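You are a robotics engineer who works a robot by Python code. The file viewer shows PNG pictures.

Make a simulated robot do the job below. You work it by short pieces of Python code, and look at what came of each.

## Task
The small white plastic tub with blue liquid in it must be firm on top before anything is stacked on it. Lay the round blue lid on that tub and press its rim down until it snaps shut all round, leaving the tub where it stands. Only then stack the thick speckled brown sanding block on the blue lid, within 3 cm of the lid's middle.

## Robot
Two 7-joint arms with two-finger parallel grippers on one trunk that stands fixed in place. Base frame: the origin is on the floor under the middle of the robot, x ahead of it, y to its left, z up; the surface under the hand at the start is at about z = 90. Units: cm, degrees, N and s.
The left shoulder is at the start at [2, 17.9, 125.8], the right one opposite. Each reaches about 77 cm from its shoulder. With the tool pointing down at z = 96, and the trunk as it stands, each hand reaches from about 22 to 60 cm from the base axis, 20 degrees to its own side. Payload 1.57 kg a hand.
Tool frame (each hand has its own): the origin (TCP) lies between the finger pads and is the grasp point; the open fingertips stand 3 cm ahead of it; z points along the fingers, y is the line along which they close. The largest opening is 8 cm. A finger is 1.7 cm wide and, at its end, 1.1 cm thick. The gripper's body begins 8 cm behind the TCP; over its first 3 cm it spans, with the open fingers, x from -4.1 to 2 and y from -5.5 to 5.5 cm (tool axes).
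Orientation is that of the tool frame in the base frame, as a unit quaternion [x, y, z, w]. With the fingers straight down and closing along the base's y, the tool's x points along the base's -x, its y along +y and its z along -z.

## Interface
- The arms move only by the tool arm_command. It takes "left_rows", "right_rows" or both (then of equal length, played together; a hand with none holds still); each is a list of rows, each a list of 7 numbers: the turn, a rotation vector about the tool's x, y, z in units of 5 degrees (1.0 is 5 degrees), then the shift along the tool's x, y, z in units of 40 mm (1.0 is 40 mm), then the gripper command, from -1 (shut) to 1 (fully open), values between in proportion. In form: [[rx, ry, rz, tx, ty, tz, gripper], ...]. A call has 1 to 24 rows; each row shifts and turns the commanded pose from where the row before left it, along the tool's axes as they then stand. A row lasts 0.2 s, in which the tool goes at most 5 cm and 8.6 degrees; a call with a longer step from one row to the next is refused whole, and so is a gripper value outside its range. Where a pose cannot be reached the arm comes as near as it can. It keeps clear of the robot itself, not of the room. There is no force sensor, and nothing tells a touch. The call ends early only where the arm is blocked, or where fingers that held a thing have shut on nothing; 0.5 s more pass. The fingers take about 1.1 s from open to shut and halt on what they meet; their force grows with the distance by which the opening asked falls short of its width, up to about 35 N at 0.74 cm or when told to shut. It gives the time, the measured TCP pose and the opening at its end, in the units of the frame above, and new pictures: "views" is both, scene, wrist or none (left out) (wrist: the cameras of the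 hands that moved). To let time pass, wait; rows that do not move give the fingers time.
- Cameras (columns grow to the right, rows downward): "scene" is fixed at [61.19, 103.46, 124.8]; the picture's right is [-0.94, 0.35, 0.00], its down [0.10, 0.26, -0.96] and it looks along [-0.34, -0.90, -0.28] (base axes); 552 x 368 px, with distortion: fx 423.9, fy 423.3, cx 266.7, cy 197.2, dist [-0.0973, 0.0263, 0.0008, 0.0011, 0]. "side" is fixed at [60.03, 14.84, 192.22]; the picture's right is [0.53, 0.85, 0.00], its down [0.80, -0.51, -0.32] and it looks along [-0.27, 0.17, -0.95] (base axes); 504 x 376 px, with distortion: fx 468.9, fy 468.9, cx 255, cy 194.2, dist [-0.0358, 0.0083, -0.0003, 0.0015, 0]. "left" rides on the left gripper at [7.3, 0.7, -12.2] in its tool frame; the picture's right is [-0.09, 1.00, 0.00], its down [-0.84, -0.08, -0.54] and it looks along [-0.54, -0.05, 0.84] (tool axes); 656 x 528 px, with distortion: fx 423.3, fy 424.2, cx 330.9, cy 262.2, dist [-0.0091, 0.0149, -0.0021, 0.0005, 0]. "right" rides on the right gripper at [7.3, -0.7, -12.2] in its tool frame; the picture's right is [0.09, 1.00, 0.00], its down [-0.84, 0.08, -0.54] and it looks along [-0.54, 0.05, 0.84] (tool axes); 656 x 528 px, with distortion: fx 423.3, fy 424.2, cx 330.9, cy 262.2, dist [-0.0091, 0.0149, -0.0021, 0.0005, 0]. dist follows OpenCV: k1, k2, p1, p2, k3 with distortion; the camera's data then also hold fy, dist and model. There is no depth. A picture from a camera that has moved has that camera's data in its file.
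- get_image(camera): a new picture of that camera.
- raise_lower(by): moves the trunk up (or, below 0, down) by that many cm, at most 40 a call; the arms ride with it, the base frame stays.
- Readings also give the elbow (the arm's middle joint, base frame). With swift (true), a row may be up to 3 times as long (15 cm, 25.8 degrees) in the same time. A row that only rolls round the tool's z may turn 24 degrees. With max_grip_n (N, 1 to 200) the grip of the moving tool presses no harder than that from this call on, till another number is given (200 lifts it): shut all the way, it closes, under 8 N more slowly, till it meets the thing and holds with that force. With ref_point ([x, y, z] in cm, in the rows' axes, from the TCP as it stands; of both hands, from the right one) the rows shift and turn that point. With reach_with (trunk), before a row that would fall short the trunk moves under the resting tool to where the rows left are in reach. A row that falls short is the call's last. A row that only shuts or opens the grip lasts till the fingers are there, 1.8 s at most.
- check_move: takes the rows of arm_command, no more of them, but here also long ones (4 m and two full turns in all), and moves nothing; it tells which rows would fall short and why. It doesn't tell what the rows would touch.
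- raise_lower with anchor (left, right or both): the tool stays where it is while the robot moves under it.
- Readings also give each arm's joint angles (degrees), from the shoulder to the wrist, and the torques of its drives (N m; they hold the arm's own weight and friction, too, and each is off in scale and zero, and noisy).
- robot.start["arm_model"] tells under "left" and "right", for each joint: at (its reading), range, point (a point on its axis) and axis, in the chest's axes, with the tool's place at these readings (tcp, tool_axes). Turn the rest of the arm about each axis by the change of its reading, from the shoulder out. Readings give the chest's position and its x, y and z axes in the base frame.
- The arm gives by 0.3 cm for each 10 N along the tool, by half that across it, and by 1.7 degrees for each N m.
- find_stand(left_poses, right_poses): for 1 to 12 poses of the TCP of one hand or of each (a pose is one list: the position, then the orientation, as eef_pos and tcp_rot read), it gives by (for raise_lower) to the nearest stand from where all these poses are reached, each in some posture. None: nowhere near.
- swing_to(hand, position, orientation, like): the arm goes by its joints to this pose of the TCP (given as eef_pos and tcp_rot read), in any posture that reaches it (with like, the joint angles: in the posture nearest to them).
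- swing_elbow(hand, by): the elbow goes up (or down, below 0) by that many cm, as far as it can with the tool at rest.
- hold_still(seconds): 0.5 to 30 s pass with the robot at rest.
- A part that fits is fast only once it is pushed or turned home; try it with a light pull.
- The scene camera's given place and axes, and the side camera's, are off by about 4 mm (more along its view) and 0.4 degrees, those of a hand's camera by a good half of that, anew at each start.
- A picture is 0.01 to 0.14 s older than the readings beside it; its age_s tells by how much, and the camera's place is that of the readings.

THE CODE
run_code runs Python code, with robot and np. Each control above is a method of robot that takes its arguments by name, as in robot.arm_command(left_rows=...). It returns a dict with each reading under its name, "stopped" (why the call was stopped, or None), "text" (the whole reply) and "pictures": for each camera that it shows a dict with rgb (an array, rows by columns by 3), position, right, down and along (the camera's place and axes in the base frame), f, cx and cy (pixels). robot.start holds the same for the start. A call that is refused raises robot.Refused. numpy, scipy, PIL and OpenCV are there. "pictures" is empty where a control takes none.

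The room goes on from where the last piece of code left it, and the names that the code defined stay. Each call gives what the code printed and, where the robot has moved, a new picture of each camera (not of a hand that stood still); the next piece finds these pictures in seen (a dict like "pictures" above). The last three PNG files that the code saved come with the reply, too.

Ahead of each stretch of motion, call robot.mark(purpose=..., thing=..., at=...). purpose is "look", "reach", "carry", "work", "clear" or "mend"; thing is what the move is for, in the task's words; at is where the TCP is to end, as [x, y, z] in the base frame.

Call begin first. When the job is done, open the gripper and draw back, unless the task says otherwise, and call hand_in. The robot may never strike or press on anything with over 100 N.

Request:
begin()

```text
The code runs in /workdir/runs/start0.
clock: 0.0
left_eef_pos: [26.61, 40.69, 121.33]
left_tcp_rot: [0.0, 1.0, 0.0, 0.0]
left_finger_gap: 7.99
left_joint angles: [23.2, 99.5, 3.5, 108.3, 107.9, -112.2, 20.2]
left_joint torques: [5.06, 9.01, 3.78, -1.46, -0.14, 0.03, -0.09]
left_elbow: [2.54, 46.47, 131.31]
right_eef_pos: [39.36, 7.44, 121.84]
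right_tcp_rot: [0.0, 1.0, 0.0, 0.001]
right_finger_gap: 8.02
right_joint angles: [112.9, 3.7, -87.5, 73.7, -68.9, 99.8, -107.6]
right_joint torques: [12.13, 2.1, 4.11, -1.58, 0.06, 0.05, 0.02]
right_elbow: [29.19, -17.06, 137.37]
trunk travel left (down, up): [-31.1, 25.9]
chest position: [-0.02, -0.03, 125.78]
chest axes: [[1.0, 0.0, 0.0], [0.0, 1.0, 0.0], [0.0, 0.0, 1.0]]
at 0 s; pictures: scene, right, left, side
```

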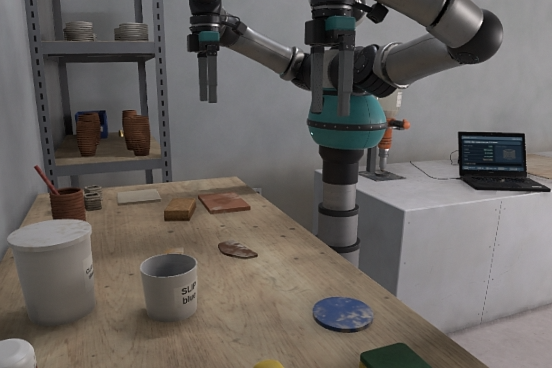

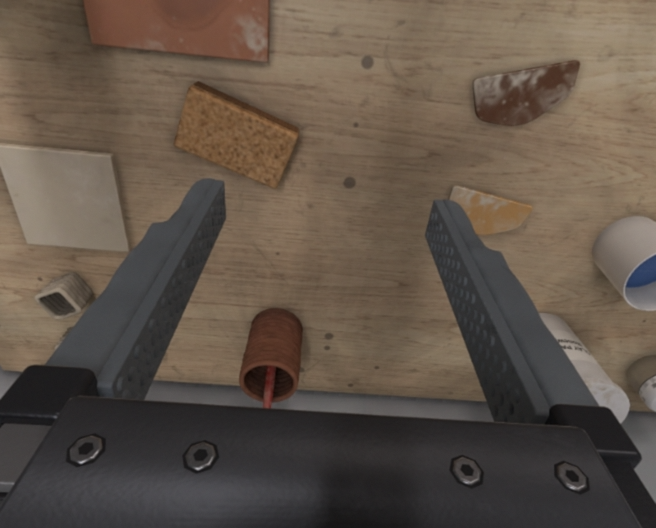

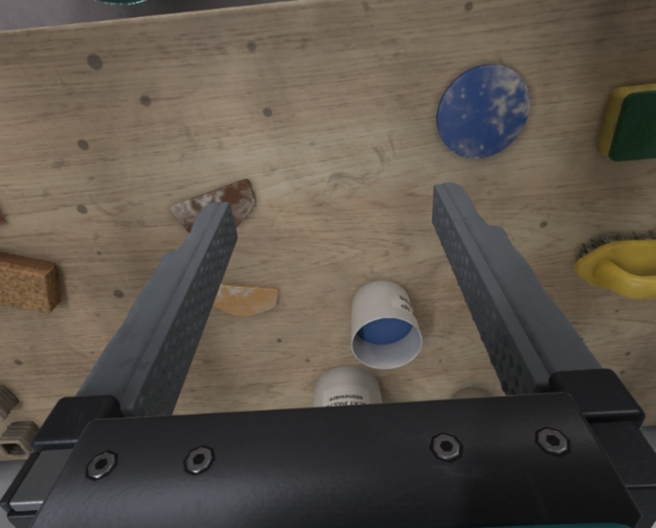

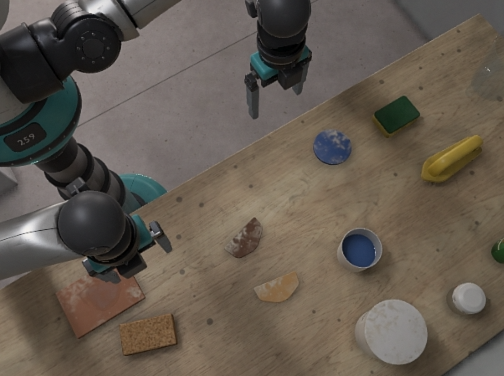

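```python
import cv2, json
from PIL import Image
S=robot.start
print(S.keys())
for k,p in S['pictures'].items():
    print(k,{a:(b if a!='rgb' else b.shape) for a,b in p.items()})
print(S['arm_model'])
def up(img,box,s,name):
    x0,y0,x1,y1=box
    im=cv2.resize(img[y0:y1,x0:x1],None,fx=s,fy=s,interpolation=cv2.INTER_CUBIC)
    Image.fromarray(im).save(name)
P0=S['pictures']
up(P0['scene']['rgb'],(110,180,400,350),4,'a.png')
up(P0['side']['rgb'],(290,110,410,290),6,'b.png')
up(P0['left']['rgb'],(320,40,560,390),3,'c.png')
```

```text
dict_keys(['stopped', 'text', 'clock', 'left_eef_pos', 'left_tcp_rot', 'left_finger_gap', 'left_joint angles', 'left_joint torques', 'left_elbow', 'right_eef_pos', 'right_tcp_rot', 'right_finger_gap', 'right_joint angles', 'right_joint torques', 'right_elbow', 'trunk travel left (down, up)', 'chest position', 'chest axes', 'pictures', 'arm_model'])
scene {'position': array([ 61.19, 103.46, 124.8 ]), 'right': array([-0.9367,  0.35  ,  0.    ]), 'down': array([ 0.0965,  0.2584, -0.9612]), 'along': array([-0.3365, -0.9004, -0.2758]), 'f': 423.9, 'cx': 266.7, 'cy': 197.2, 'fy': 423.3, 'dist': array([-0.0973,  0.0263,  0.0008,  0.0011,  0.    ]), 'model': 'radial', 'age_s': 0.09, 'rgb': (368, 552, 3)}
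right {'position': array([ 32.28,   6.53, 134.16]), 'right': array([-0.0909,  0.9959,  0.001 ]), 'down': array([0.8366, 0.0757, 0.5427]), 'along': array([ 0.5403,  0.0501, -0.84  ]), 'f': 423.3, 'cx': 330.9, 'cy': 262.2, 'fy': 424.2, 'dist': array([-0.0091,  0.0149, -0.0021,  0.0005,  0.    ]), 'model': 'radial', 'age_s': 0.09, 'rgb': (528, 656, 3)}
left {'position': array([ 19.37,  41.41, 133.7 ]), 'right': array([ 9.450e-02,  9.956e-01, -1.000e-04]), 'down': array([ 0.8361, -0.0793,  0.5428]), 'along': array([ 0.5403, -0.0514, -0.8399]), 'f': 423.3, 'cx': 330.9, 'cy': 262.2, 'fy': 424.2, 'dist': array([-0.0091,  0.0149, -0.0021,  0.0005,  0.    ]), 'model': 'radial', 'age_s': 0.094, 'rgb': (528, 656, 3)}
side {'position': array([ 60.03,  14.84, 192.22]), 'right': array([0.5337, 0.8457, 0.    ]), 'down': array([ 0.801 , -0.5055, -0.3206]), 'along': array([-0.2711,  0.1711, -0.9472]), 'f': 468.9, 'cx': 255.0, 'cy': 194.2, 'fy': 468.9, 'dist': array([-0.0358,  0.0083, -0.0003,  0.0015,  0.    ]), 'model': 'radial', 'age_s': 0.094, 'rgb': (376, 504, 3)}
{'left': {'at': [23.18, 99.48, 3.47, 108.32, 107.89, -112.17, 20.19], 'range': [[-66.0, 170.0], [-23.0, 147.0], [-147.0, 147.0], [2.0, 144.0], [-164.0, 164.0], [-115.0, 115.0], [-172.0, 172.0]], 'point': [[2.0, 11.32, 0.0], [2.0, 17.92, 0.0], [1.43, 26.54, 1.32], [2.64, 46.62, 5.68], [10.74, 46.51, 9.73], [26.63, 40.67, 16.63], [26.63, 40.67, 11.13]], 'axis': [[0.0, -1.0, 0.0], [0.9193, 0.0, 0.3936], [0.0648, -0.9863, -0.1514], [0.4433, 0.1644, -0.8812], [-0.8691, 0.3196, -0.3776], [-0.3451, -0.9386, 0.0], [-0.0001, 0.0, 1.0]], 'slides': [False, False, False, False, False, False, False], 'tcp': [26.63, 40.67, -4.37], 'tool_axes': [[-1.0, -0.0001, -0.0001], [-0.0001, 1.0, 0.0], [0.0001, 0.0, -1.0]]}, 'right': {'at': [112.89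, 3.67, -87.54, 73.68, -68.9, 99.82, -107.64], 'range': [[-66.0, 170.0], [-23.0, 147.0], [-147.0, 147.0], [2.0, 144.0], [-164.0, 164.0], [-115.0, 115.0], [-172.0, 172.0]], 'point': [[2.0, -11.32, 0.0], [2.0, -17.92, 0.0], [10.03, -18.48, 3.39], [28.89, -16.96, 11.49], [33.93, -9.86, 13.96], [39.39, 7.3, 17.09], [39.39, 7.31, 11.59]], 'axis': [[0.0, -1.0, 0.0], [0.389, 0.0, -0.9212], [0.9193, -0.064, 0.3882], [-0.3912, -0.0428, 0.9193], [0.299, 0.9388, 0.1709], [-0.9529, 0.3034, 0.0003], [-0.0002, 0.0004, -1.0]], 'slides': [False, False, False, False, False, False, False], 'tcp': [39.39, 7.31, -3.91], 'tool_axes': [[-1.0, 0.0004, 0.0002], [0.0004, 1.0, 0.0004], [-0.0002, 0.0004, -1.0]]}}
at 0 s; pictures: a.png, b.png, c.png
```

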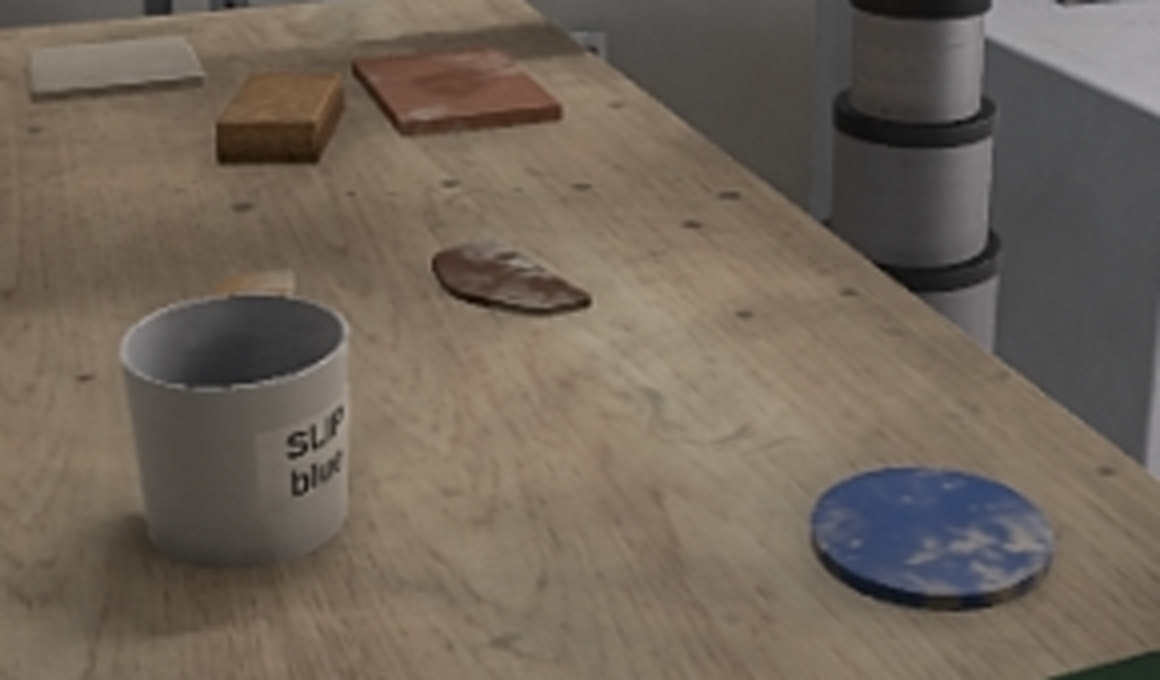

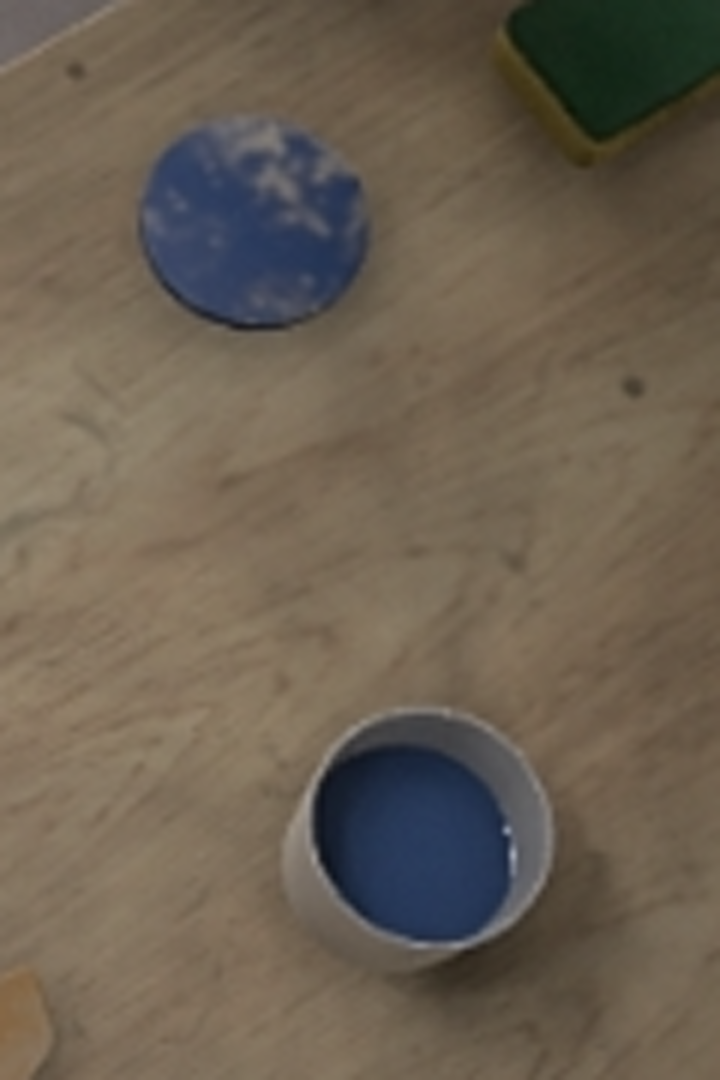

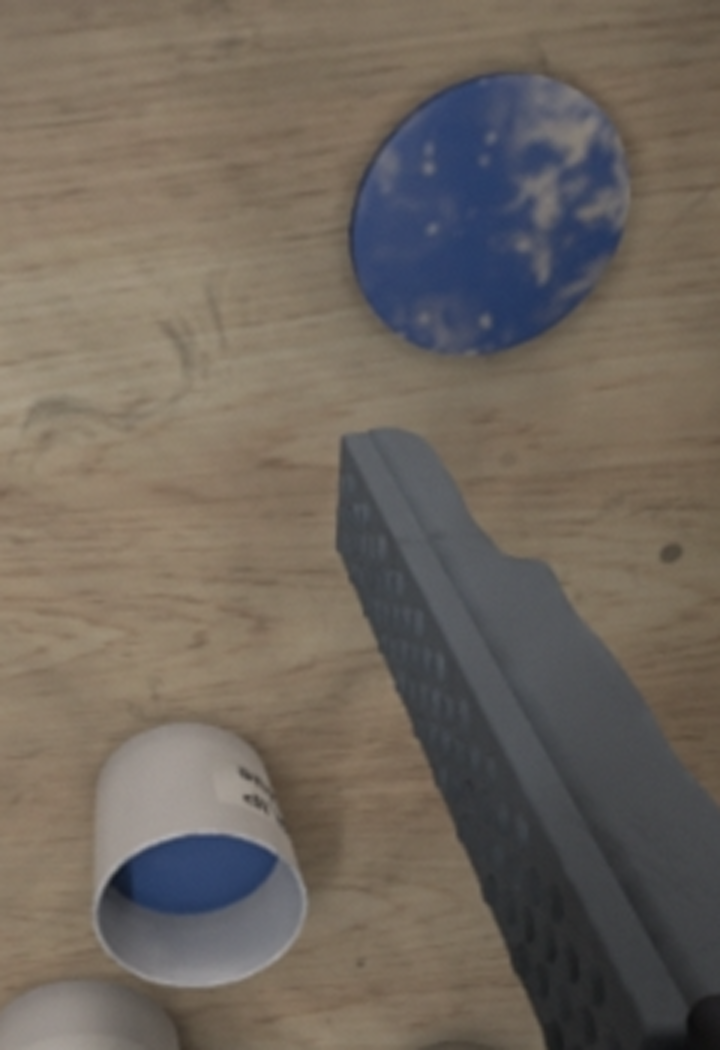

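```python
from scipy.optimize import least_squares
from scipy.spatial.transform import Rotation as Rot
from scipy import ndimage as ndi
def KM(c): return np.array([[c['f'],0,c['cx']],[0,c['fy'],c['cy']],[0,0,1.]])
def RM(c):
    R=np.array([c['right'],c['down'],c['along']],float)
    u,_,vt=np.linalg.svd(R); return u@vt
def proj(c,X):
    X=np.atleast_2d(np.array(X,float)); Xc=(X-c['position'])@RM(c).T
    uv,_=cv2.projectPoints(Xc,np.zeros(3),np.zeros(3),KM(c),np.array(c['dist'],float)); return uv[:,0]
def ray(c,uv):
    uv=np.atleast_2d(np.array(uv,float))
    n=cv2.undistortPoints(uv[:,None],KM(c),np.array(c['dist'],float))[:,0]
    d=np.c_[n,np.ones(len(n))]@RM(c); return d/np.linalg.norm(d,axis=1)[:,None]
def onz(c,uv,z):
    d=ray(c,uv); return c['position']+d*((z-c['position'][2])/d[:,2])[:,None]
def tri(obs):
    A=np.zeros((3,3));b=np.zeros(3)
    for c,uv in obs:
        d=ray(c,uv)[0];M=np.eye(3)-np.outer(d,d);A+=M;b+=M@c['position']
    X=np.linalg.solve(A,b); return X,[np.round(proj(c,X)[0]-uv,1) for c,uv in obs]
def un(pts,box,s): return (np.array(pts,float)+.5)/s-.5+np.array(box[:2])
sc,sd,lf,rt=P0['scene'],P0['side'],P0['left'],P0['right']
A=lambda p:un(p,(110,180),4);B=lambda p:un(p,(290,110),6);C=lambda p:un(p,(320,40),3)
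print('knot',tri([(sd,B((632,387))),(lf,C((671,552)))]))
print('knot',tri([(sd,B((75,70))),(sc,A((1107,470))),(lf,(468,7))]))
lid={'scene':A([(812,525),(830,488),(870,471),(920,467),(980,476),(1030,502),(1053,540),(1035,574),(990,592),(940,596),(880,586),(835,562)]),
'side':B([(141,215),(160,160),(200,126),(250,114),(305,128),(350,167),(369,225),(350,283),(310,313),(260,322),(200,306),(160,270)]),
'left':C([(355,240),(372,172),(420,111),(480,78),(530,73),(590,97),(625,150),(629,210),(600,280),(540,335),(470,354),(410,340),(370,298)])}
tub={'scene':A([(120,352),(138,320),(190,299),(250,292),(310,298),(343,316),(349,335),(325,364),(280,383),(220,391),(160,384),(130,369)]),
'side':B([(309,815),(325,755),(365,720),(420,706),(480,720),(530,765),(554,830),(540,890),(495,935),(435,950),(375,933),(328,885)]),
'left':C([(93,912),(110,868),(150,842),(205,832),(260,841),(295,868),(307,905),(290,950),(245,978),(195,987),(140,976),(105,948)])}
def fitc(D,cams,x0):
    def res(p):
        r=[]
        for k,uv in D.items():
            c=cams[k];X=onz(c,uv,p[2]);d=X[:,:2]-p[:2];d/=np.linalg.norm(d,axis=1)[:,None]
            Y=np.c_[p[:2]+d*p[3],np.full(len(d),p[2])]
            T=proj(c,Y+np.c_[-d[:,1],d[:,0],0*d[:,0]]*.01)-proj(c,Y);T/=np.linalg.norm(T,axis=1)[:,None]
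            e=uv-proj(c,Y); r+=list(e[:,0]*T[:,1]-e[:,1]*T[:,0])
        return np.array(r)
    s=least_squares(res,x0);return s.x,np.sqrt(np.mean(s.fun**2))
print('lid',fitc(lid,P0,[32,54,91,4]));print('tub',fitc(tub,P0,[52,44,98,4]))
def circ(X):
    M=np.c_[2*X[:,:2],np.ones(len(X))];s=np.linalg.lstsq(M,(X[:,:2]**2).sum(1),rcond=None)[0];r=np.sqrt(s[2]+s[0]**2+s[1]**2)
    return np.round([s[0],s[1],r,np.std(np.linalg.norm(X[:,:2]-s[:2],axis=1))],3)
for nm,D,zs in(('lid',lid,(90,90.5,91)),('tub',tub,(96.5,97,97.5))):
    for z in zs:
        print(nm,z,[circ(onz(P0[k],D[k],z)) for k in D])
```

```text
knot (array([44.14196134, 63.38045753, 90.68715813]), [array([ 0.2, -0.2]), array([-0.6, -0. ])])
knot (array([21.5908809 , 53.02341224, 90.46185267]), [array([1.6, 0.7]), array([-0.2, -0.8]), array([-1.7, -4.6])])
lid (array([31.0190224 , 55.25047708, 91.03016426,  4.4281789 ]), np.float64(0.9547768629046163))
tub (array([54.45546974, 44.40824074, 97.70808743,  4.1846589 ]), np.float64(1.144962815676377))
lid 90 [array([3.0189e+01, 5.3798e+01, 4.6720e+00, 4.5000e-02]), array([3.0295e+01, 5.5385e+01, 4.5190e+00, 2.9000e-02]), array([3.1342e+01, 5.5626e+01, 4.5170e+00, 2.1000e-02])]
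lid 90.5 [array([3.0634e+01, 5.4512e+01, 4.6050e+00, 4.5000e-02]), array([3.0440e+01, 5.5186e+01, 4.4960e+00, 2.9000e-02]), array([3.1205e+01, 5.5464e+01, 4.4650e+00, 2.1000e-02])]
lid 91 [array([3.1079e+01, 5.5225e+01, 4.5370e+00, 4.4000e-02]), array([3.0586e+01, 5.4988e+01, 4.4740e+00, 2.8000e-02]), array([3.1068e+01, 5.5301e+01, 4.4130e+00, 2.1000e-02])]
tub 96.5 [array([54.449, 41.36 ,  4.526,  0.077]), array([5.4272e+01, 4.4603e+01, 4.2750e+00, 3.6000e-02]), array([5.5493e+01, 4.4639e+01, 4.2550e+00, 5.2000e-02])]
tub 97 [array([54.568, 42.457,  4.446,  0.076]), array([5.4302e+01, 4.4447e+01, 4.2520e+00, 3.6000e-02]), array([5.5007e+01, 4.4595e+01, 4.1980e+00, 5.1000e-02])]
tub 97.5 [array([54.687, 43.554,  4.366,  0.074]), array([5.4332e+01, 4.4292e+01, 4.2300e+00, 3.6000e-02]), array([5.4522e+01, 4.4552e+01, 4.1410e+00, 5.1000e-02])]
at 0 s; pictures: none, as the robot has not moved
```

```python
AM=S['arm_model']
def fk(hand,q,chest=(0,0,125.78),full=False):
    m=AM[hand];R=np.eye(3);t=np.zeros(3);pts=[];axs=[]
    for i in range(7):
        a=np.array(m['axis'][i]);a=a/np.linalg.norm(a);p=np.array(m['point'][i])
        pts.append(R@p+t+chest);axs.append(R@a)
        Ri=Rot.from_rotvec(a*np.radians(q[i]-m['at'][i])).as_matrix()
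        t=R@(p-Ri@p)+t;R=R@Ri
    P=R@np.array(m['tcp'])+t+chest;O=R@np.array(m['tool_axes']).T
    return (P,O,np.array(pts),np.array(axs)) if full else (P,O)
for e in (2,10,15,20,25,30,40,50):
    q=list(AM['left']['at']);q[3]=e
    _,_,pts,_=fk('left',q,full=True);print(e,np.linalg.norm(pts[5]-pts[1]))
R0=Rot.from_quat([0,1,0,0])
def ori(yaw,lean): return Rot.from_euler('z',yaw,degrees=True)*Rot.from_euler('y',-lean,degrees=True)*R0
for lean in (0,2,4,6,8,10):
    R=ori(26.8,lean);u=np.array([np.cos(np.radians(26.8)),np.sin(np.radians(26.8)),0])
    tip=np.array([54.45,44.4,97.3])-2.75*u;p=tip-3*R.as_matrix()[:,2]
    try: print(lean,p,robot.find_stand(left_poses=[list(p)+list(R.as_quat())])['text'])
    except Exception as e: print(lean,e)
# table features
for nm,o in dict(k1=[(lf,(82,209)),(rt,(367,62))],k2=[(lf,(118.5,294)),(rt,(349.5,183)),(sd,(209.5,322))]).items(): print(nm,tri(o))
print('edge',onz(sd,[(0,287),(165,194),(478,15)],90.3),onz(lf,[(0,31),(330,0)],90.3))
up(sc['rgb'],(300,285,385,345),12,'a.png')
up(lf['rgb'],(170,170,500,300),4,'b.png')
up(sc['rgb'],(130,245,210,330),10,'c.png')
```

```text
2 56.10222393576551
10 56.29227640250867
15 56.27201352428116
20 56.144802108143544
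25 55.9108854572453
30 55.57071098542278
40 54.57439358867454
50 53.16347177232846
0 [ 51.995389    43.16008676 100.3       ] by: None
2 [ 51.90193661  43.11288057 100.29817248] by: None
4 [ 51.80859808  43.06573188 100.29269215] by: None
6 [ 51.71548713  43.01869815 100.28356569] by: None
8 [ 51.62271719  42.97183669 100.27080421] by: 0.0
10 [ 51.5304013   42.92520457 100.25442326] by: 0.0
k1 (array([37.99164131, 10.61207437, 89.19219994]), [array([-0.2, -0.2]), array([0.1, 0.3])])
k2 (array([50.02502318, 10.25304812, 89.65502364]), [array([-2.8,  0.2]), array([-0.2, -2. ]), array([2.1, 0.4])])
edge [[ 19.24662624 -25.13883946  90.3       ]
 [ 19.76976534  15.77014945  90.3       ]
 [ 19.89768225 110.44741871  90.3       ]] [[19.947613   11.4145481  90.3       ]
 [20.28008145 41.2327417  90.3       ]]
at 0 s; pictures: scene, side, a.png, b.png, c.png
```

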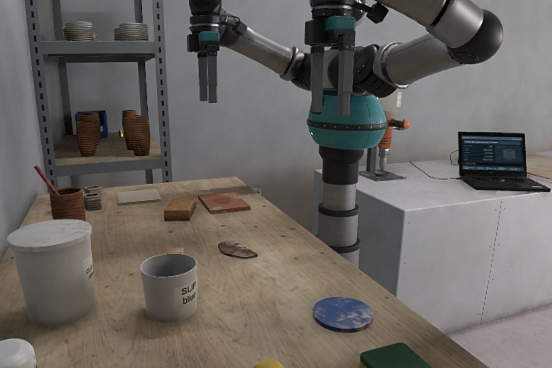

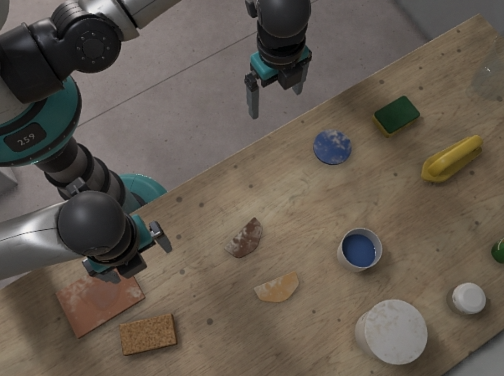

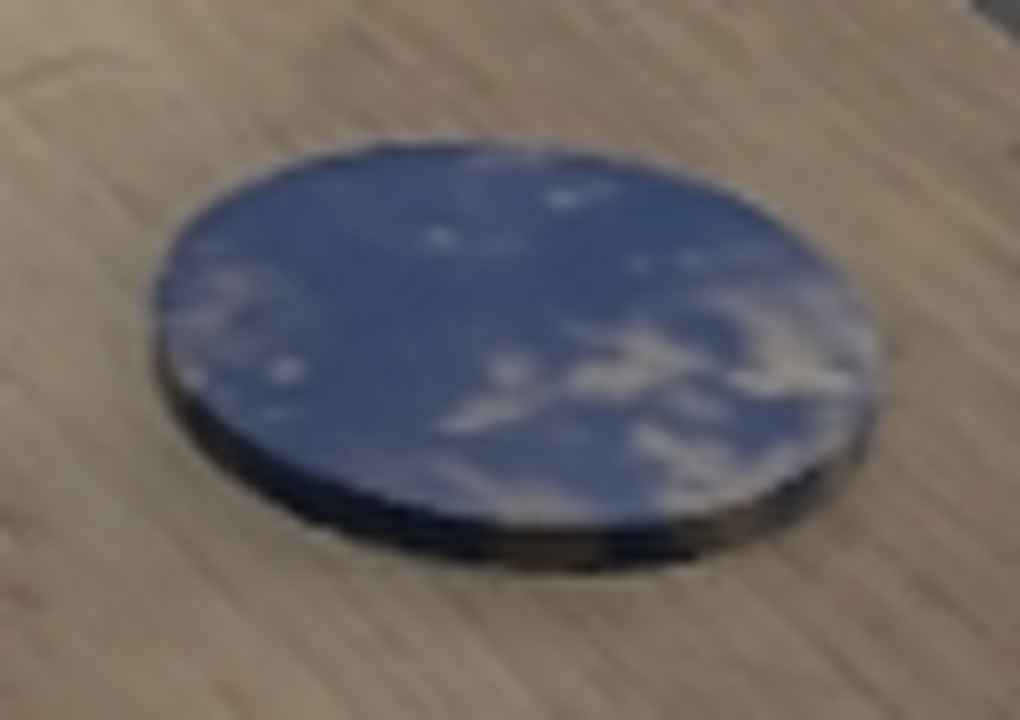

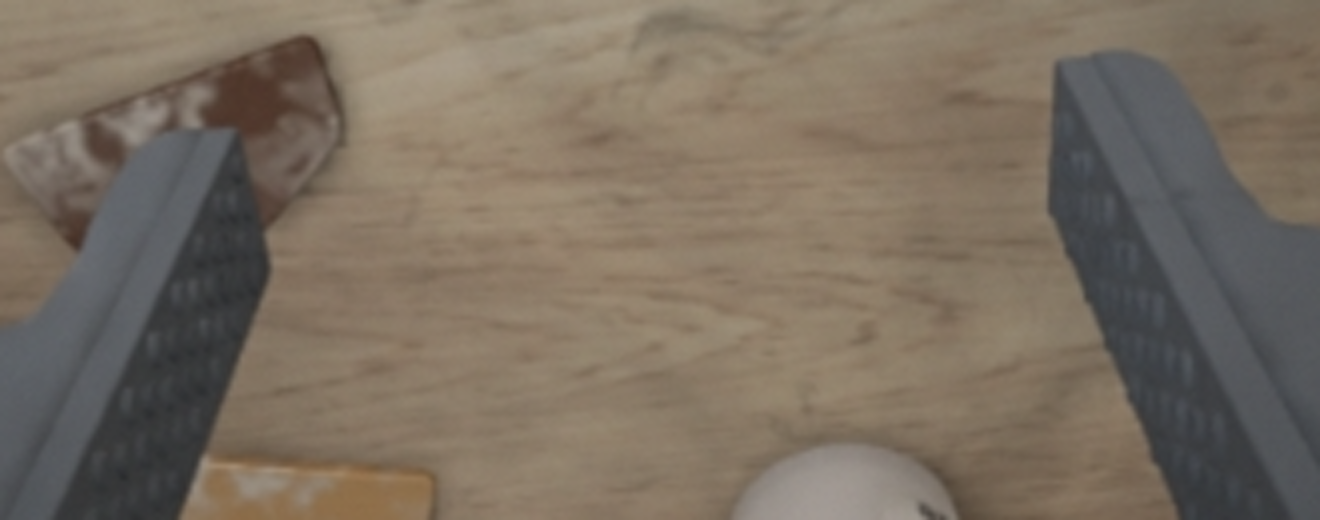

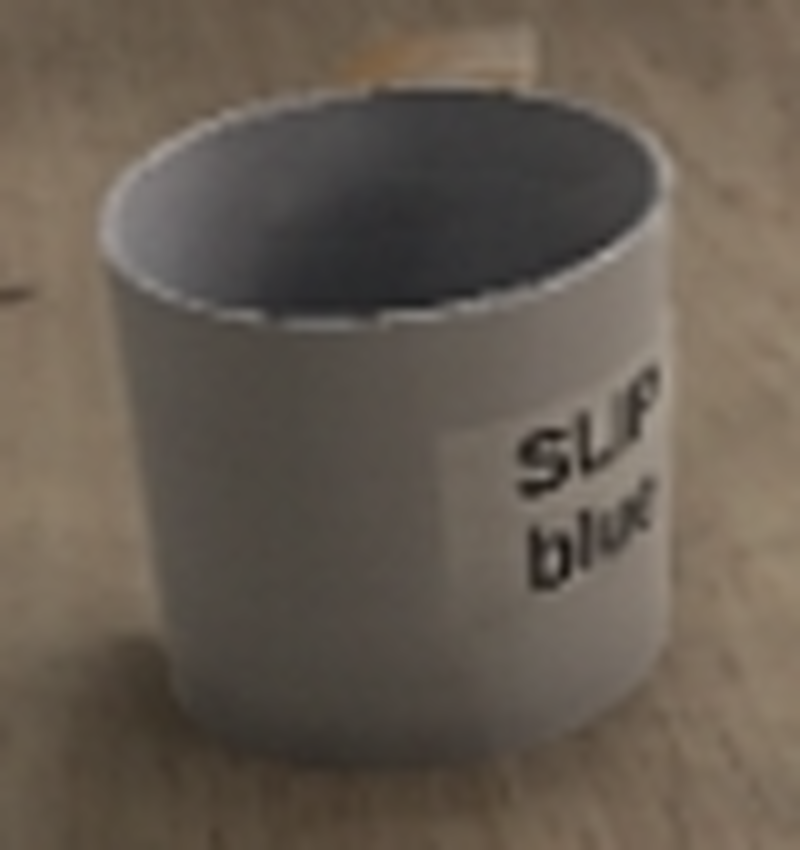

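```python
from scipy.spatial.transform import Slerp
cmd={h:[np.array(S[h+'_eef_pos'],float),Rot.from_quat(S[h+'_tcp_rot']),1.0] for h in('left','right')}
def g_of(gap): return float(np.clip(gap/4-1,-1,1))
def poses_to_rows(start,poses):
    p,R,_=start;rows=[]
    for q,Q,g in poses:
        rows.append([float(v) for v in list(np.degrees((R.inv()*Q).as_rotvec())/5)+list(R.inv().apply(q-p)/4)+[np.clip(g,-1,1)]]);p,R=q,Q
    return rows
def path(start,way,n=None,v=3.0,w=6.0,ease=True,smooth=0):
    pts=[start]+[[np.array(a,float),b,c] for a,b,c in way]
    L=[max(np.linalg.norm(b[0]-a[0])/v,np.degrees((a[1].inv()*b[1]).magnitude())/w,1e-3) for a,b in zip(pts,pts[1:])]
    T=np.r_[0,np.cumsum(L)]
    if n is None: n=min(24,max(2,int(np.ceil(T[-1]*1.25))))
    sl=Slerp(T,Rot.concatenate([p[1] for p in pts]))
    tt=np.linspace(0,T[-1],401);PP=np.array([np.interp(tt,T,[p[0][i] for p in pts]) for i in range(3)]).T
    if smooth:
        sg=smooth/v/T[-1]*400;ext=np.r_[2*PP[0]-PP[:0:-1],PP,2*PP[-1]-PP[-2::-1]]
        PP=ndi.gaussian_filter1d(ext,sg,axis=0)[400:801]
    out=[]
    for i in range(1,n+1):
        s=i/n
        if ease: s=0.35*s+0.65*(3*s*s-2*s**3)
        t=min(s*T[-1],T[-1])
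        out.append([np.array([np.interp(t,tt,PP[:,k]) for k in range(3)]),sl([t])[0],float(np.interp(t,T,[p[2] for p in pts]))])
    out[-1]=pts[-1]
    return out
LOG=[]
def rep(r,h='left'):
    R=Rot.from_quat(r[h+'_tcp_rot'])
    print('t',r['clock'],'stop',r['stopped'],'pos',r[h+'_eef_pos'],'err',np.round(np.array(r[h+'_eef_pos'])-cmd[h][0],2),'rot',np.round(np.degrees((R*cmd[h][1].inv()).as_rotvec()),2),'gap',r[h+'_finger_gap'],'\n  q',r[h+'_joint angles'],'tq',r[h+'_joint torques'],'chest',r['chest position'][2])
def play(poses,h='left',views='wrist',**kw):
    rows=poses_to_rows(cmd[h],poses)
    if views: kw['views']=views
    r=robot.arm_command(**{h+'_rows':rows},**kw);cmd[h]=list(poses[-1]);LOG.append(r);rep(r,h)
    if r['stopped']: print(r['text'])
    return r
def go(way,h='left',views='wrist',n=None,v=3.0,w=6.0,smooth=0,ease=True,**kw): return play(path(cmd[h],way,n,v,w,ease,smooth),h,views,**kw)
def chk(way,h='left'):
    print(robot.check_move(**{h+'_rows':poses_to_rows(cmd[h],[[np.array(a,float),b,c] for a,b,c in way])})['text'])
def tcp(tip,R): return np.array(tip,float)-3*R.as_matrix()[:,2]
YAW=26.8;u=np.array([np.cos(np.radians(YAW)),np.sin(np.radians(YAW)),0]);vv=np.array([-u[1],u[0],0]);Z=np.array([0,0,1.])
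for lean in (3,5,6,7,8):
    R=ori(YAW,lean)
    print(lean);chk([(tcp(np.array([31,55.3,96])-4*u,R),R,1),(tcp(np.array([31,55.3,90.4])-2.75*u,R),R,1),(tcp(np.array([31,55.3,101])-2.75*u,R),R,1),(tcp(np.array([54.45,44.4,100])-2.75*u,R),R,1),(tcp(np.array([54.45,44.4,97.3])-2.75*u,R),R,1)])
```

```text
3
every row is in reach
5
every row is in reach
6
every row is in reach
7
every row is in reach
8
every row is in reach
at 0 s; pictures: scene, side
```

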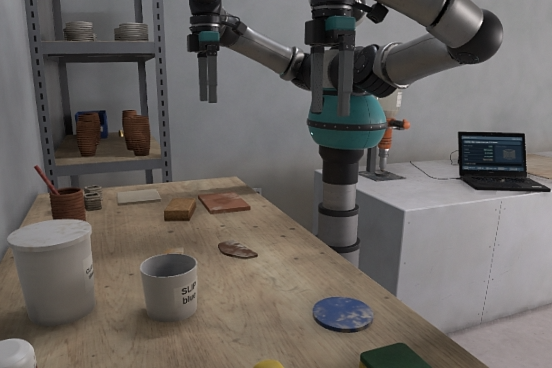

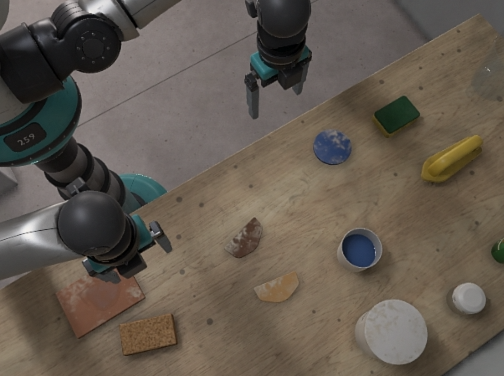

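```python
for lean in (0,1,2):
    R=ori(YAW,lean)
    print(lean);chk([(tcp(np.array([31,55.3,90.4])-2.75*u,R),R,1),(tcp(np.array([31,55.3,101])-2.75*u,R),R,1),(tcp(np.array([54.45,44.4,100])-2.75*u,R),R,1),(tcp(np.array([54.45,44.4,97.3])-2.75*u,R),R,1)])
def avgimg(cam,n=4):
    rs=[robot.get_image(camera=cam) for _ in range(n)]
    c=dict(rs[-1]['pictures'][cam]);c['rgb']=np.mean([r['pictures'][cam]['rgb'].astype(float) for r in rs],0).round().astype(np.uint8)
    return c
V0={k:avgimg(k) for k in('scene','side','left','right')}
RG=ori(YAW,4)
pre=tcp(np.array([31,55.3,94.5])-3.8*u,RG)
robot.mark(purpose='reach',thing='round blue lid',at=[float(x) for x in tcp(np.array([31,55.3,90.4])-2.75*u,RG)])
r=go([(pre,RG,1)],views='both')
V1={k:avgimg(k) for k in('scene','side','left')};r1=r
```

```text
0
every row is in reach
1
every row is in reach
2
every row is in reach
t 2.8 stop None pos [27.32, 53.51, 97.49] err [-0.1   0.02 -0.  ] rot [-0.23 -0.06  0.04] gap 7.99 
  q [31.5, 100.4, -56.2, 92.0, 97.6, -61.8, 20.1] tq [4.67, 10.58, 3.94, -0.97, -0.23, 0.15, -0.03] chest 125.83
at 3 s; pictures: scene, left, side
```

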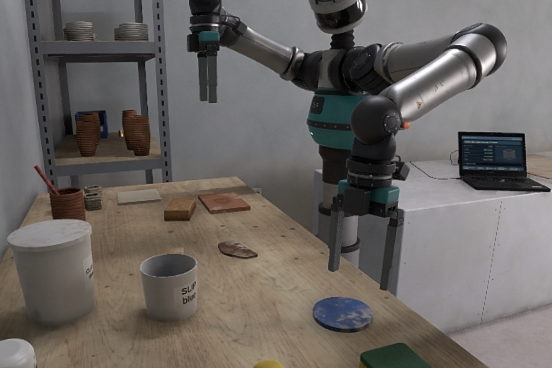

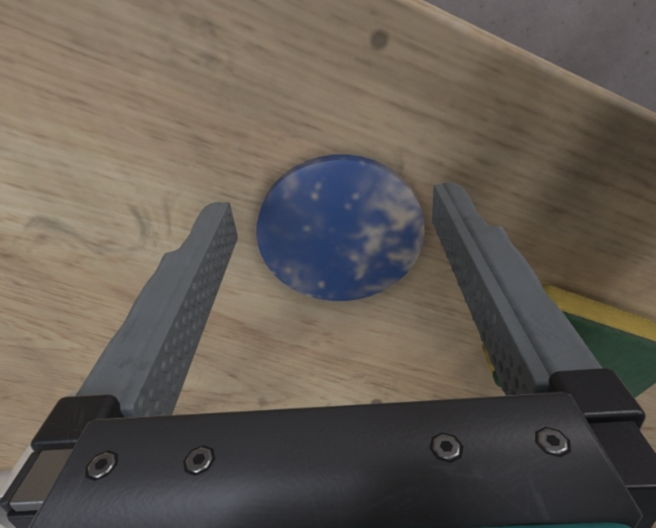

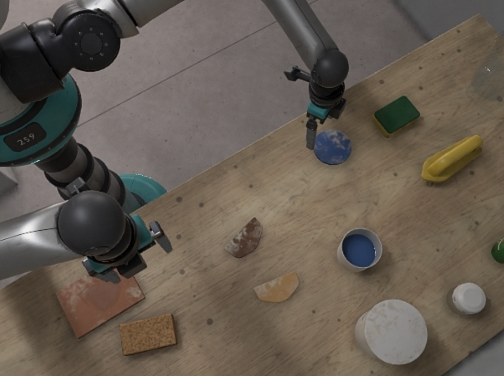

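```python
def ortho(c,z,box,res=0.08):
    x0,x1,y0,y1=box;xs=np.arange(x0,x1,res);ys=np.arange(y0,y1,res)
    Xg,Yg=np.meshgrid(xs,ys,indexing='ij');X=np.c_[Xg.ravel(),Yg.ravel(),np.full(Xg.size,z)]
    uv=fproj(c,X).reshape(len(xs),len(ys),2).astype(np.float32)
    return cv2.remap(c['rgb'],uv[...,0],uv[...,1],cv2.INTER_CUBIC),uv
def fproj(c,X):
    Xc=(np.atleast_2d(X)-c['position'])@RM(c).T;x=Xc[:,0]/Xc[:,2];y=Xc[:,1]/Xc[:,2];k1,k2,p1,p2,k3=c['dist'];r2=x*x+y*y;f=1+k1*r2+k2*r2*r2
    o=np.c_[(x*f+2*p1*x*y+p2*(r2+2*x*x))*c['f']+c['cx'],(y*f+p1*(r2+2*y*y)+2*p2*x*y)*c['fy']+c['cy']]
    o[Xc[:,2]<=0]=-1e4;return o
box=(18,62,20,75)
ims=[ortho(c,90.3,box,0.1)[0] for c in (V0['left'],V1['left'],V0['scene'],V0['side'])]
Image.fromarray(np.vstack([np.hstack(ims[:2]),np.hstack(ims[2:])])).save('a.png')
up(V1['left']['rgb'],(190,140,480,320),4,'b.png')
up(V1['scene']['rgb'],(300,230,420,345),8,'c.png')
for r_,c in((S,V0['left']),(r1,V1['left'])):
    R=Rot.from_quat(r_['left_tcp_rot']);print(R.inv().apply(c['position']-r_['left_eef_pos']),np.round(RM(c)@R.as_matrix(),4))
    T=np.array([[sx*.85,sy*4,3] for sy in(-1,1) for sx in(1,-1)]);print(fproj(c,R.apply(T)+r_['left_eef_pos']))
T=np.array([[sx*.85,sy,3] for sy in(-4,5.1) for sx in(1,-1)]);print((fproj(V1['scene'],R.apply(T)+r_['left_eef_pos'])-(300,230)+.5)*8)
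```

```text
[  7.24   0.72 -12.37] [[-9.450e-02  9.955e-01  1.000e-04]
 [-8.361e-01 -7.930e-02 -5.428e-01]
 [-5.403e-01 -5.140e-02  8.399e-01]]
[[226.59299829 195.07196672]
 [235.9483387  233.01984322]
 [432.14382096 176.69273129]
 [430.65960907 216.56315939]]
[  7.20461932   0.80901676 -12.19876847] [[-0.0939  0.9956  0.0016]
 [-0.8353 -0.0779 -0.5443]
 [-0.5418 -0.0525  0.8389]]
[[223.69715564 195.32436604]
 [233.28147164 233.57380733]
 [431.27391816 177.01878602]
 [429.78350215 217.23555518]]
[[321.20779284 343.51539505]
 [273.8638378  366.46447   ]
 [735.19258541 490.73035657]
 [692.25112214 518.93381428]]
at 3 s; pictures: a.png, b.png, c.png
```

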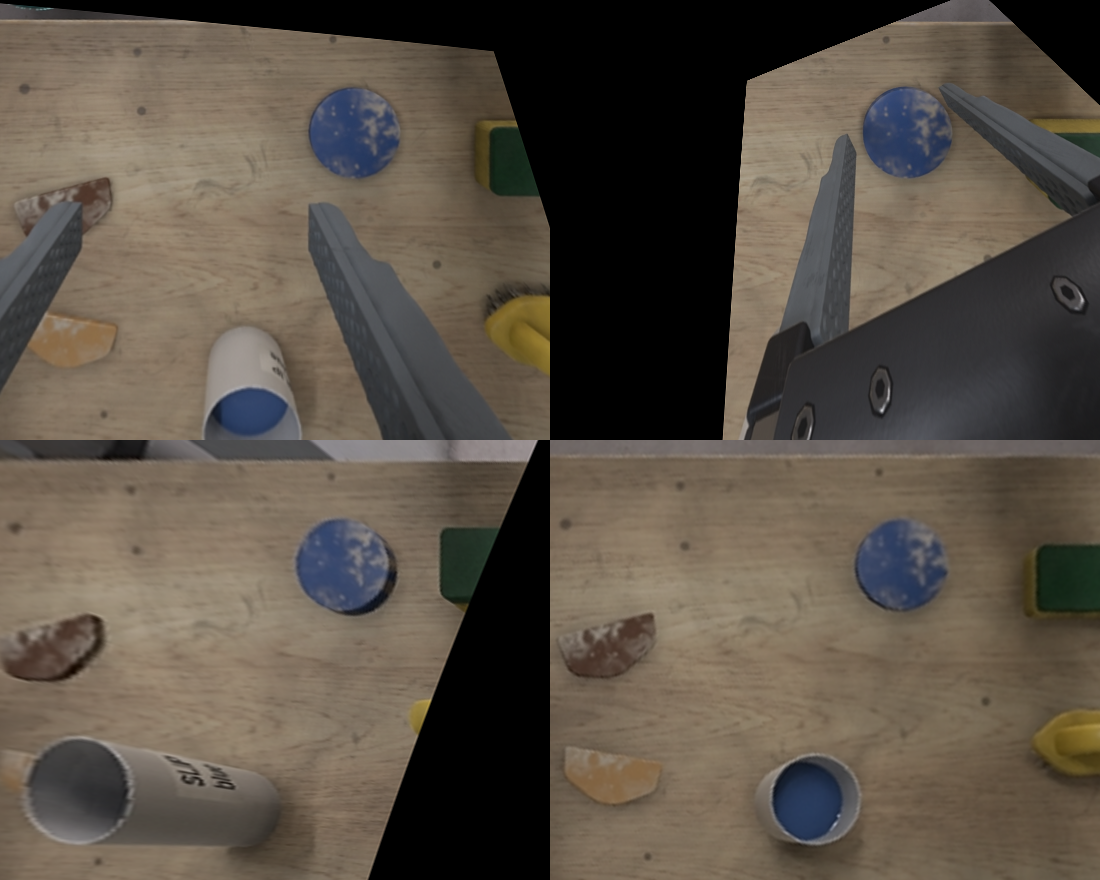

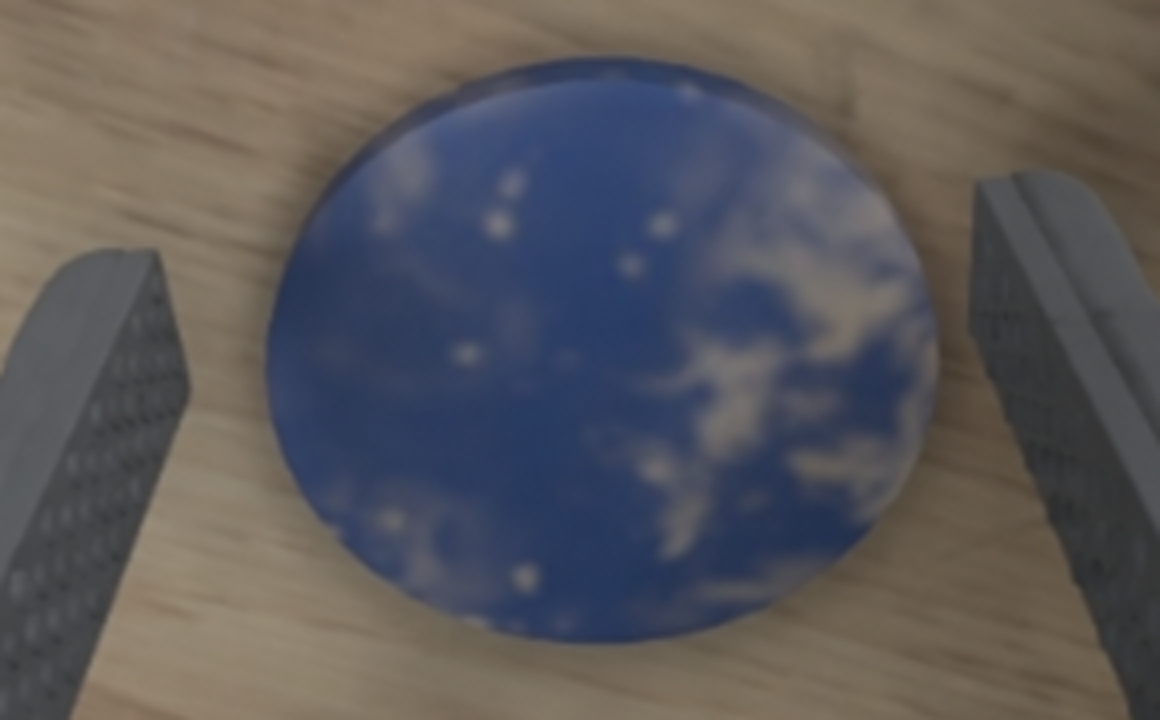

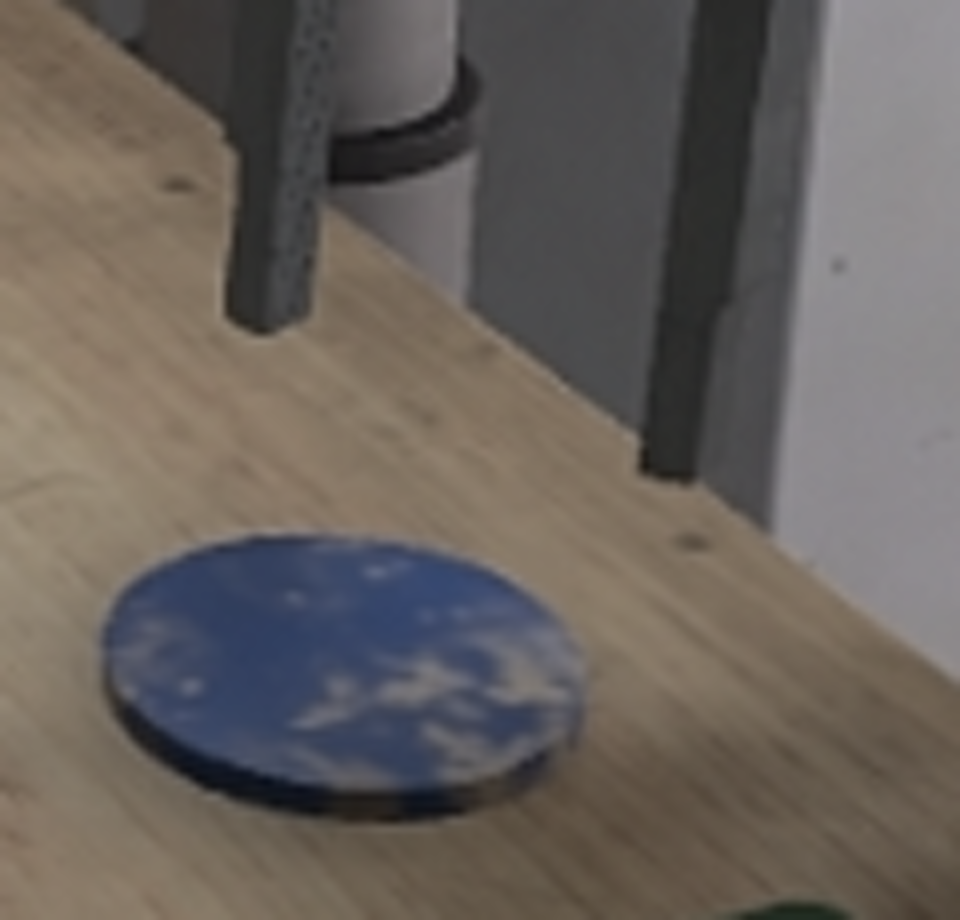

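```python
def hp(im):
    g=cv2.cvtColor(im,cv2.COLOR_RGB2GRAY).astype(np.float32);g=np.log(g+5)
    return cv2.GaussianBlur(g,(0,0),1.2)-cv2.GaussianBlur(g,(0,0),7)
def woodmask(im):
    f=im.astype(float)+1;rb=f[...,0]/f[...,2];rg=f[...,0]/f[...,1]
    m=(rb>1.15)&(rb<1.8)&(rg>1.04)&(rg<1.27)&(f[...,0]>45)
    m=ndi.binary_closing(m,iterations=2);return ndi.binary_erosion(m,iterations=6)
def match(ca,cb,z,box,res=0.1,h=16,s=14,step=22,th=0.7):
    a,ua=ortho(ca,z,box,res);b,ub=ortho(cb,z,box,res);ha,hb=hp(a),hp(b);ma,mb=woodmask(a),woodmask(b);out=[]
    for i in range(h+s,a.shape[0]-h-s,step):
        for j in range(h+s,a.shape[1]-h-s,step):
            if not ma[i-h:i+h+1,j-h:j+h+1].all(): continue
            r=cv2.matchTemplate(hb[i-h-s:i+h+s+1,j-h-s:j+h+s+1],ha[i-h:i+h+1,j-h:j+h+1],cv2.TM_CCOEFF_NORMED)
            k,l=np.unravel_index(r.argmax(),r.shape)
            if r.max()<th or min(k,l)<1 or max(k,l)>2*s-1: continue
            if not mb[i+k-s-h:i+k-s+h+1,j+l-s-h:j+l-s+h+1].all(): continue
            dk=.5*(r[k-1,l]-r[k+1,l])/(r[k-1,l]-2*r[k,l]+r[k+1,l]);dl=.5*(r[k,l-1]-r[k,l+1])/(r[k,l-1]-2*r[k,l]+r[k,l+1])
            Xb=[box[0]+(i+k-s+dk)*res,box[2]+(j+l-s+dl)*res,z]
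            out.append(list(ua[i,j])+list(fproj(cb,Xb)[0]))
    return np.array(out).reshape(-1,4)
views={'scene':V0['scene'],'side':V0['side'],'right':V0['right'],'L0':V0['left'],'L1':V1['left']}
MT=np.array([7.25,0.72,-12.25]);MR=np.array([[-0.0935,0.9956,0],[-0.836,-0.0785,-0.543],[-0.5406,-0.051,0.8397]]);u_,_,v_=np.linalg.svd(MR);MR=u_@v_
def toolpose(r,c,pc=None):
    Rs=[Rot.from_quat(r['left_tcp_rot']),Rot.from_matrix(RM(c).T@MR)]
    ps=[np.array(r['left_eef_pos']),c['position']-Rs[1].apply(MT)]
    if pc is not None: ps.append(pc[0]);Rs.append(pc[1])
    return np.mean(ps,0),Rot.concatenate(Rs).mean()
TP={'L0':toolpose(S,V0['left']),'L1':toolpose(r1,V1['left'],cmd['left'])}
MM=[]
for a,b in(('L0','L1'),('L0','side'),('L0','scene'),('L1','side'),('L1','scene'),('L0','right'),('right','side'),('side','scene')):
    m=match(views[a],views[b],90.2,(19,75,-25,90));print(a,b,len(m))
    if len(m): MM.append((a,b,m))
B1=lambda p:un(p,(190,140),4)
circs={'lid':{'scene':lid['scene'],'side':lid['side'],'L0':lid['left'],'L1':B1([(266,370),(280,275),(325,195),(420,125),(520,88),(620,80),(720,97),(820,143),(895,218),(937,330),(915,455),(850,550),(740,619),(600,645),(470,626),(360,555),(290,460)])},
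'tub':{'scene':tub['scene'],'side':tub['side'],'L0':tub['left']}}
tipW=B1([(157,251),(190,390),(977,183),(968,328)])
tipS=[('L1','scene',[0,1],un([(310,313),(266,337)],(300,230),8))]
def mkcam(c,p,R): d=dict(c);d['position']=p;d['right'],d['down'],d['along']=R;return d
def cres(c,uv,p):
    X=onz(c,uv,p[2]);d=X[:,:2]-p[:2];d/=np.linalg.norm(d,axis=1)[:,None]
    Y=np.c_[p[:2]+d*p[3],np.full(len(d),p[2])];y=fproj(c,Y)
    T=fproj(c,Y+np.c_[-d[:,1],d[:,0],0*d[:,0]]*.01)-y;T/=np.linalg.norm(T,axis=1)[:,None]
    e=uv-y;return e[:,0]*T[:,1]-e[:,1]*T[:,0]
def BA():
    global CAM,TOOL,mt,mr,ZT,LID,TUB,TIP
    Ls=list(TP);n=18+6+1+8+3+6*len(Ls)
    def unpack(x):
        cams={};tools={};pri=[]
        for i,k in enumerate(('scene','side','right')):
            d=x[6*i:6*i+6];c=views[k];cams[k]=mkcam(c,c['position']+d[:3],RM(c)@Rot.from_rotvec(np.radians(d[3:])).as_matrix());pri+=list(d/(0.4 if i<2 else .25))
        d=x[18:24];mt=MT+d[:3];mr=MR@Rot.from_rotvec(np.radians(d[3:])).as_matrix();pri+=list(d/0.22)
        for i,k in enumerate(Ls):
            d=x[36+6*i:42+6*i];p=TP[k][0]+d[:3];R=Rot.from_rotvec(np.radians(d[3:]))*TP[k][1];tools[k]=(p,R);pri+=list(d[:3]/.04)+list(d[3:]/.08)
            cams[k]=mkcam(views[k],p+R.apply(mt),mr@R.as_matrix().T)
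        w,g,l=np.array([.82,4,3])+x[33:36];pri+=list(x[33:36]/[.06,.03,.06])
        return cams,tools,mt,mr,90+x[24],np.array([31,55.3,90.6,4.45])+x[25:29],np.array([54.5,44.4,97.5,4.2])+x[29:33],np.array([[w,-g,l],[-w,-g,l],[w,g,l],[-w,g,l]]),pri
    def res(x,parts=False):
        cams,tools,mt,mr,zt,L,T,tip,pri=unpack(x);r=[np.array(pri)]
        for a,b,m in MM:
            Xa=onz(cams[a],m[:,:2],zt);Xb=onz(cams[b],m[:,2:],zt)
            sg=0.04 if a[0]=='L' and b[0]=='L' else 0.12
            r.append((Xa-Xb)[:,:2].ravel()/sg)
        for nm,p in(('lid',L),('tub',T)):
            for k,uv in circs[nm].items(): r.append(cres(cams[k],uv,p)/0.5)
        r.append(np.array([(L[2]-zt-.6)/.06]))
        r.append((fproj(mkcam(views['L0'],mt,mr),tip)-tipW).ravel()/0.6)
        for l,k,idx,uv in tipS: r.append((fproj(cams[k],tools[l][1].apply(tip[idx])+tools[l][0])-uv).ravel()/.4)
        return r if parts else np.concatenate(r)
    s=least_squares(res,np.zeros(n),loss='soft_l1',f_scale=1.5,diff_step=None)
    CAM,TOOL,mt,mr,ZT,LID,TUB,TIP,_=unpack(s.x);sd_=np.sqrt(np.diag(np.linalg.inv(s.jac.T@s.jac)))
    print('rms',[round(float(np.sqrt(np.mean(a**2))),2) for a in res(s.x,True)]);print('cams',np.round(s.x[:24],2).reshape(4,6),'\nposes',np.round(s.x[36:],2).reshape(-1,6))
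    print('ZT',ZT,sd_[24],'LID',LID,sd_[25:29],'TUB',TUB,sd_[29:33],'tip',TIP[0])
BA()
```

```text
L0 L1 22
L0 side 263
L0 scene 175
L1 side 34
L1 scene 28
L0 right 87
right side 133
side scene 299
rms [0.84, 1.18, 0.24, 0.4, 0.22, 0.72, 0.36, 0.46, 0.42, 0.44, 0.36, 0.82, 1.27, 0.74, 0.36, 0.74, 1.16, 0.46, 0.52]
cams [[ 0.06  0.18 -0.47 -0.08 -0.    0.07]
 [-0.06  0.03 -0.27 -0.18  0.27  0.17]
 [-0.3   0.16 -0.08  0.05  0.24 -0.12]
 [ 0.43  0.   -0.37 -0.14  0.12  0.07]] 
poses [[ 0.05  0.01 -0.    0.04 -0.08  0.03]
 [-0.04 -0.02  0.01 -0.06  0.02 -0.06]]
ZT 89.79353138095261 0.0843141222351555 LID [31.04418488 55.4910787  90.46290477  4.51457292] [0.05010776 0.0401384  0.08594744 0.01246068] TUB [54.78803502 44.6167379  97.34574176  4.22635365] [0.0732374  0.06519828 0.08242039 0.01821581] tip [ 0.80437497 -4.08639569  2.99477861]
at 3 s; pictures: none, as the robot has not moved
```

```python
RG=ori(YAW,2)
Lc=np.array([LID[0],LID[1],0])
r=go([(tcp(Lc-3.35*u+Z*(ZT+0.9),RG),RG,1),(tcp(Lc-3.2*u+Z*(ZT+0.17),RG),RG,1),(tcp(Lc-2.75*u+Z*(ZT+0.13),RG),RG,1)],n=8,views='both')
V2={k:avgimg(k) for k in('scene','left')};r2=r;c2=list(cmd['left'])
up(V2['left']['rgb'],(190,160,480,380),4,'b.png')
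up(V2['scene']['rgb'],(300,260,420,345),8,'c.png')
```

```text
t 4.7 stop None pos [28.41, 54.15, 93.06] err [-0.09 -0.05  0.14] rot [ 0.25 -0.06 -0.2 ] gap 7.99 
  q [30.0, 91.7, -55.9, 83.1, 94.1, -62.6, 17.9] tq [6.04, 9.95, 3.98, -1.39, -0.28, 0.29, -0.05] chest 125.83
at 5 s; pictures: scene, left, side, b.png, c.png
```

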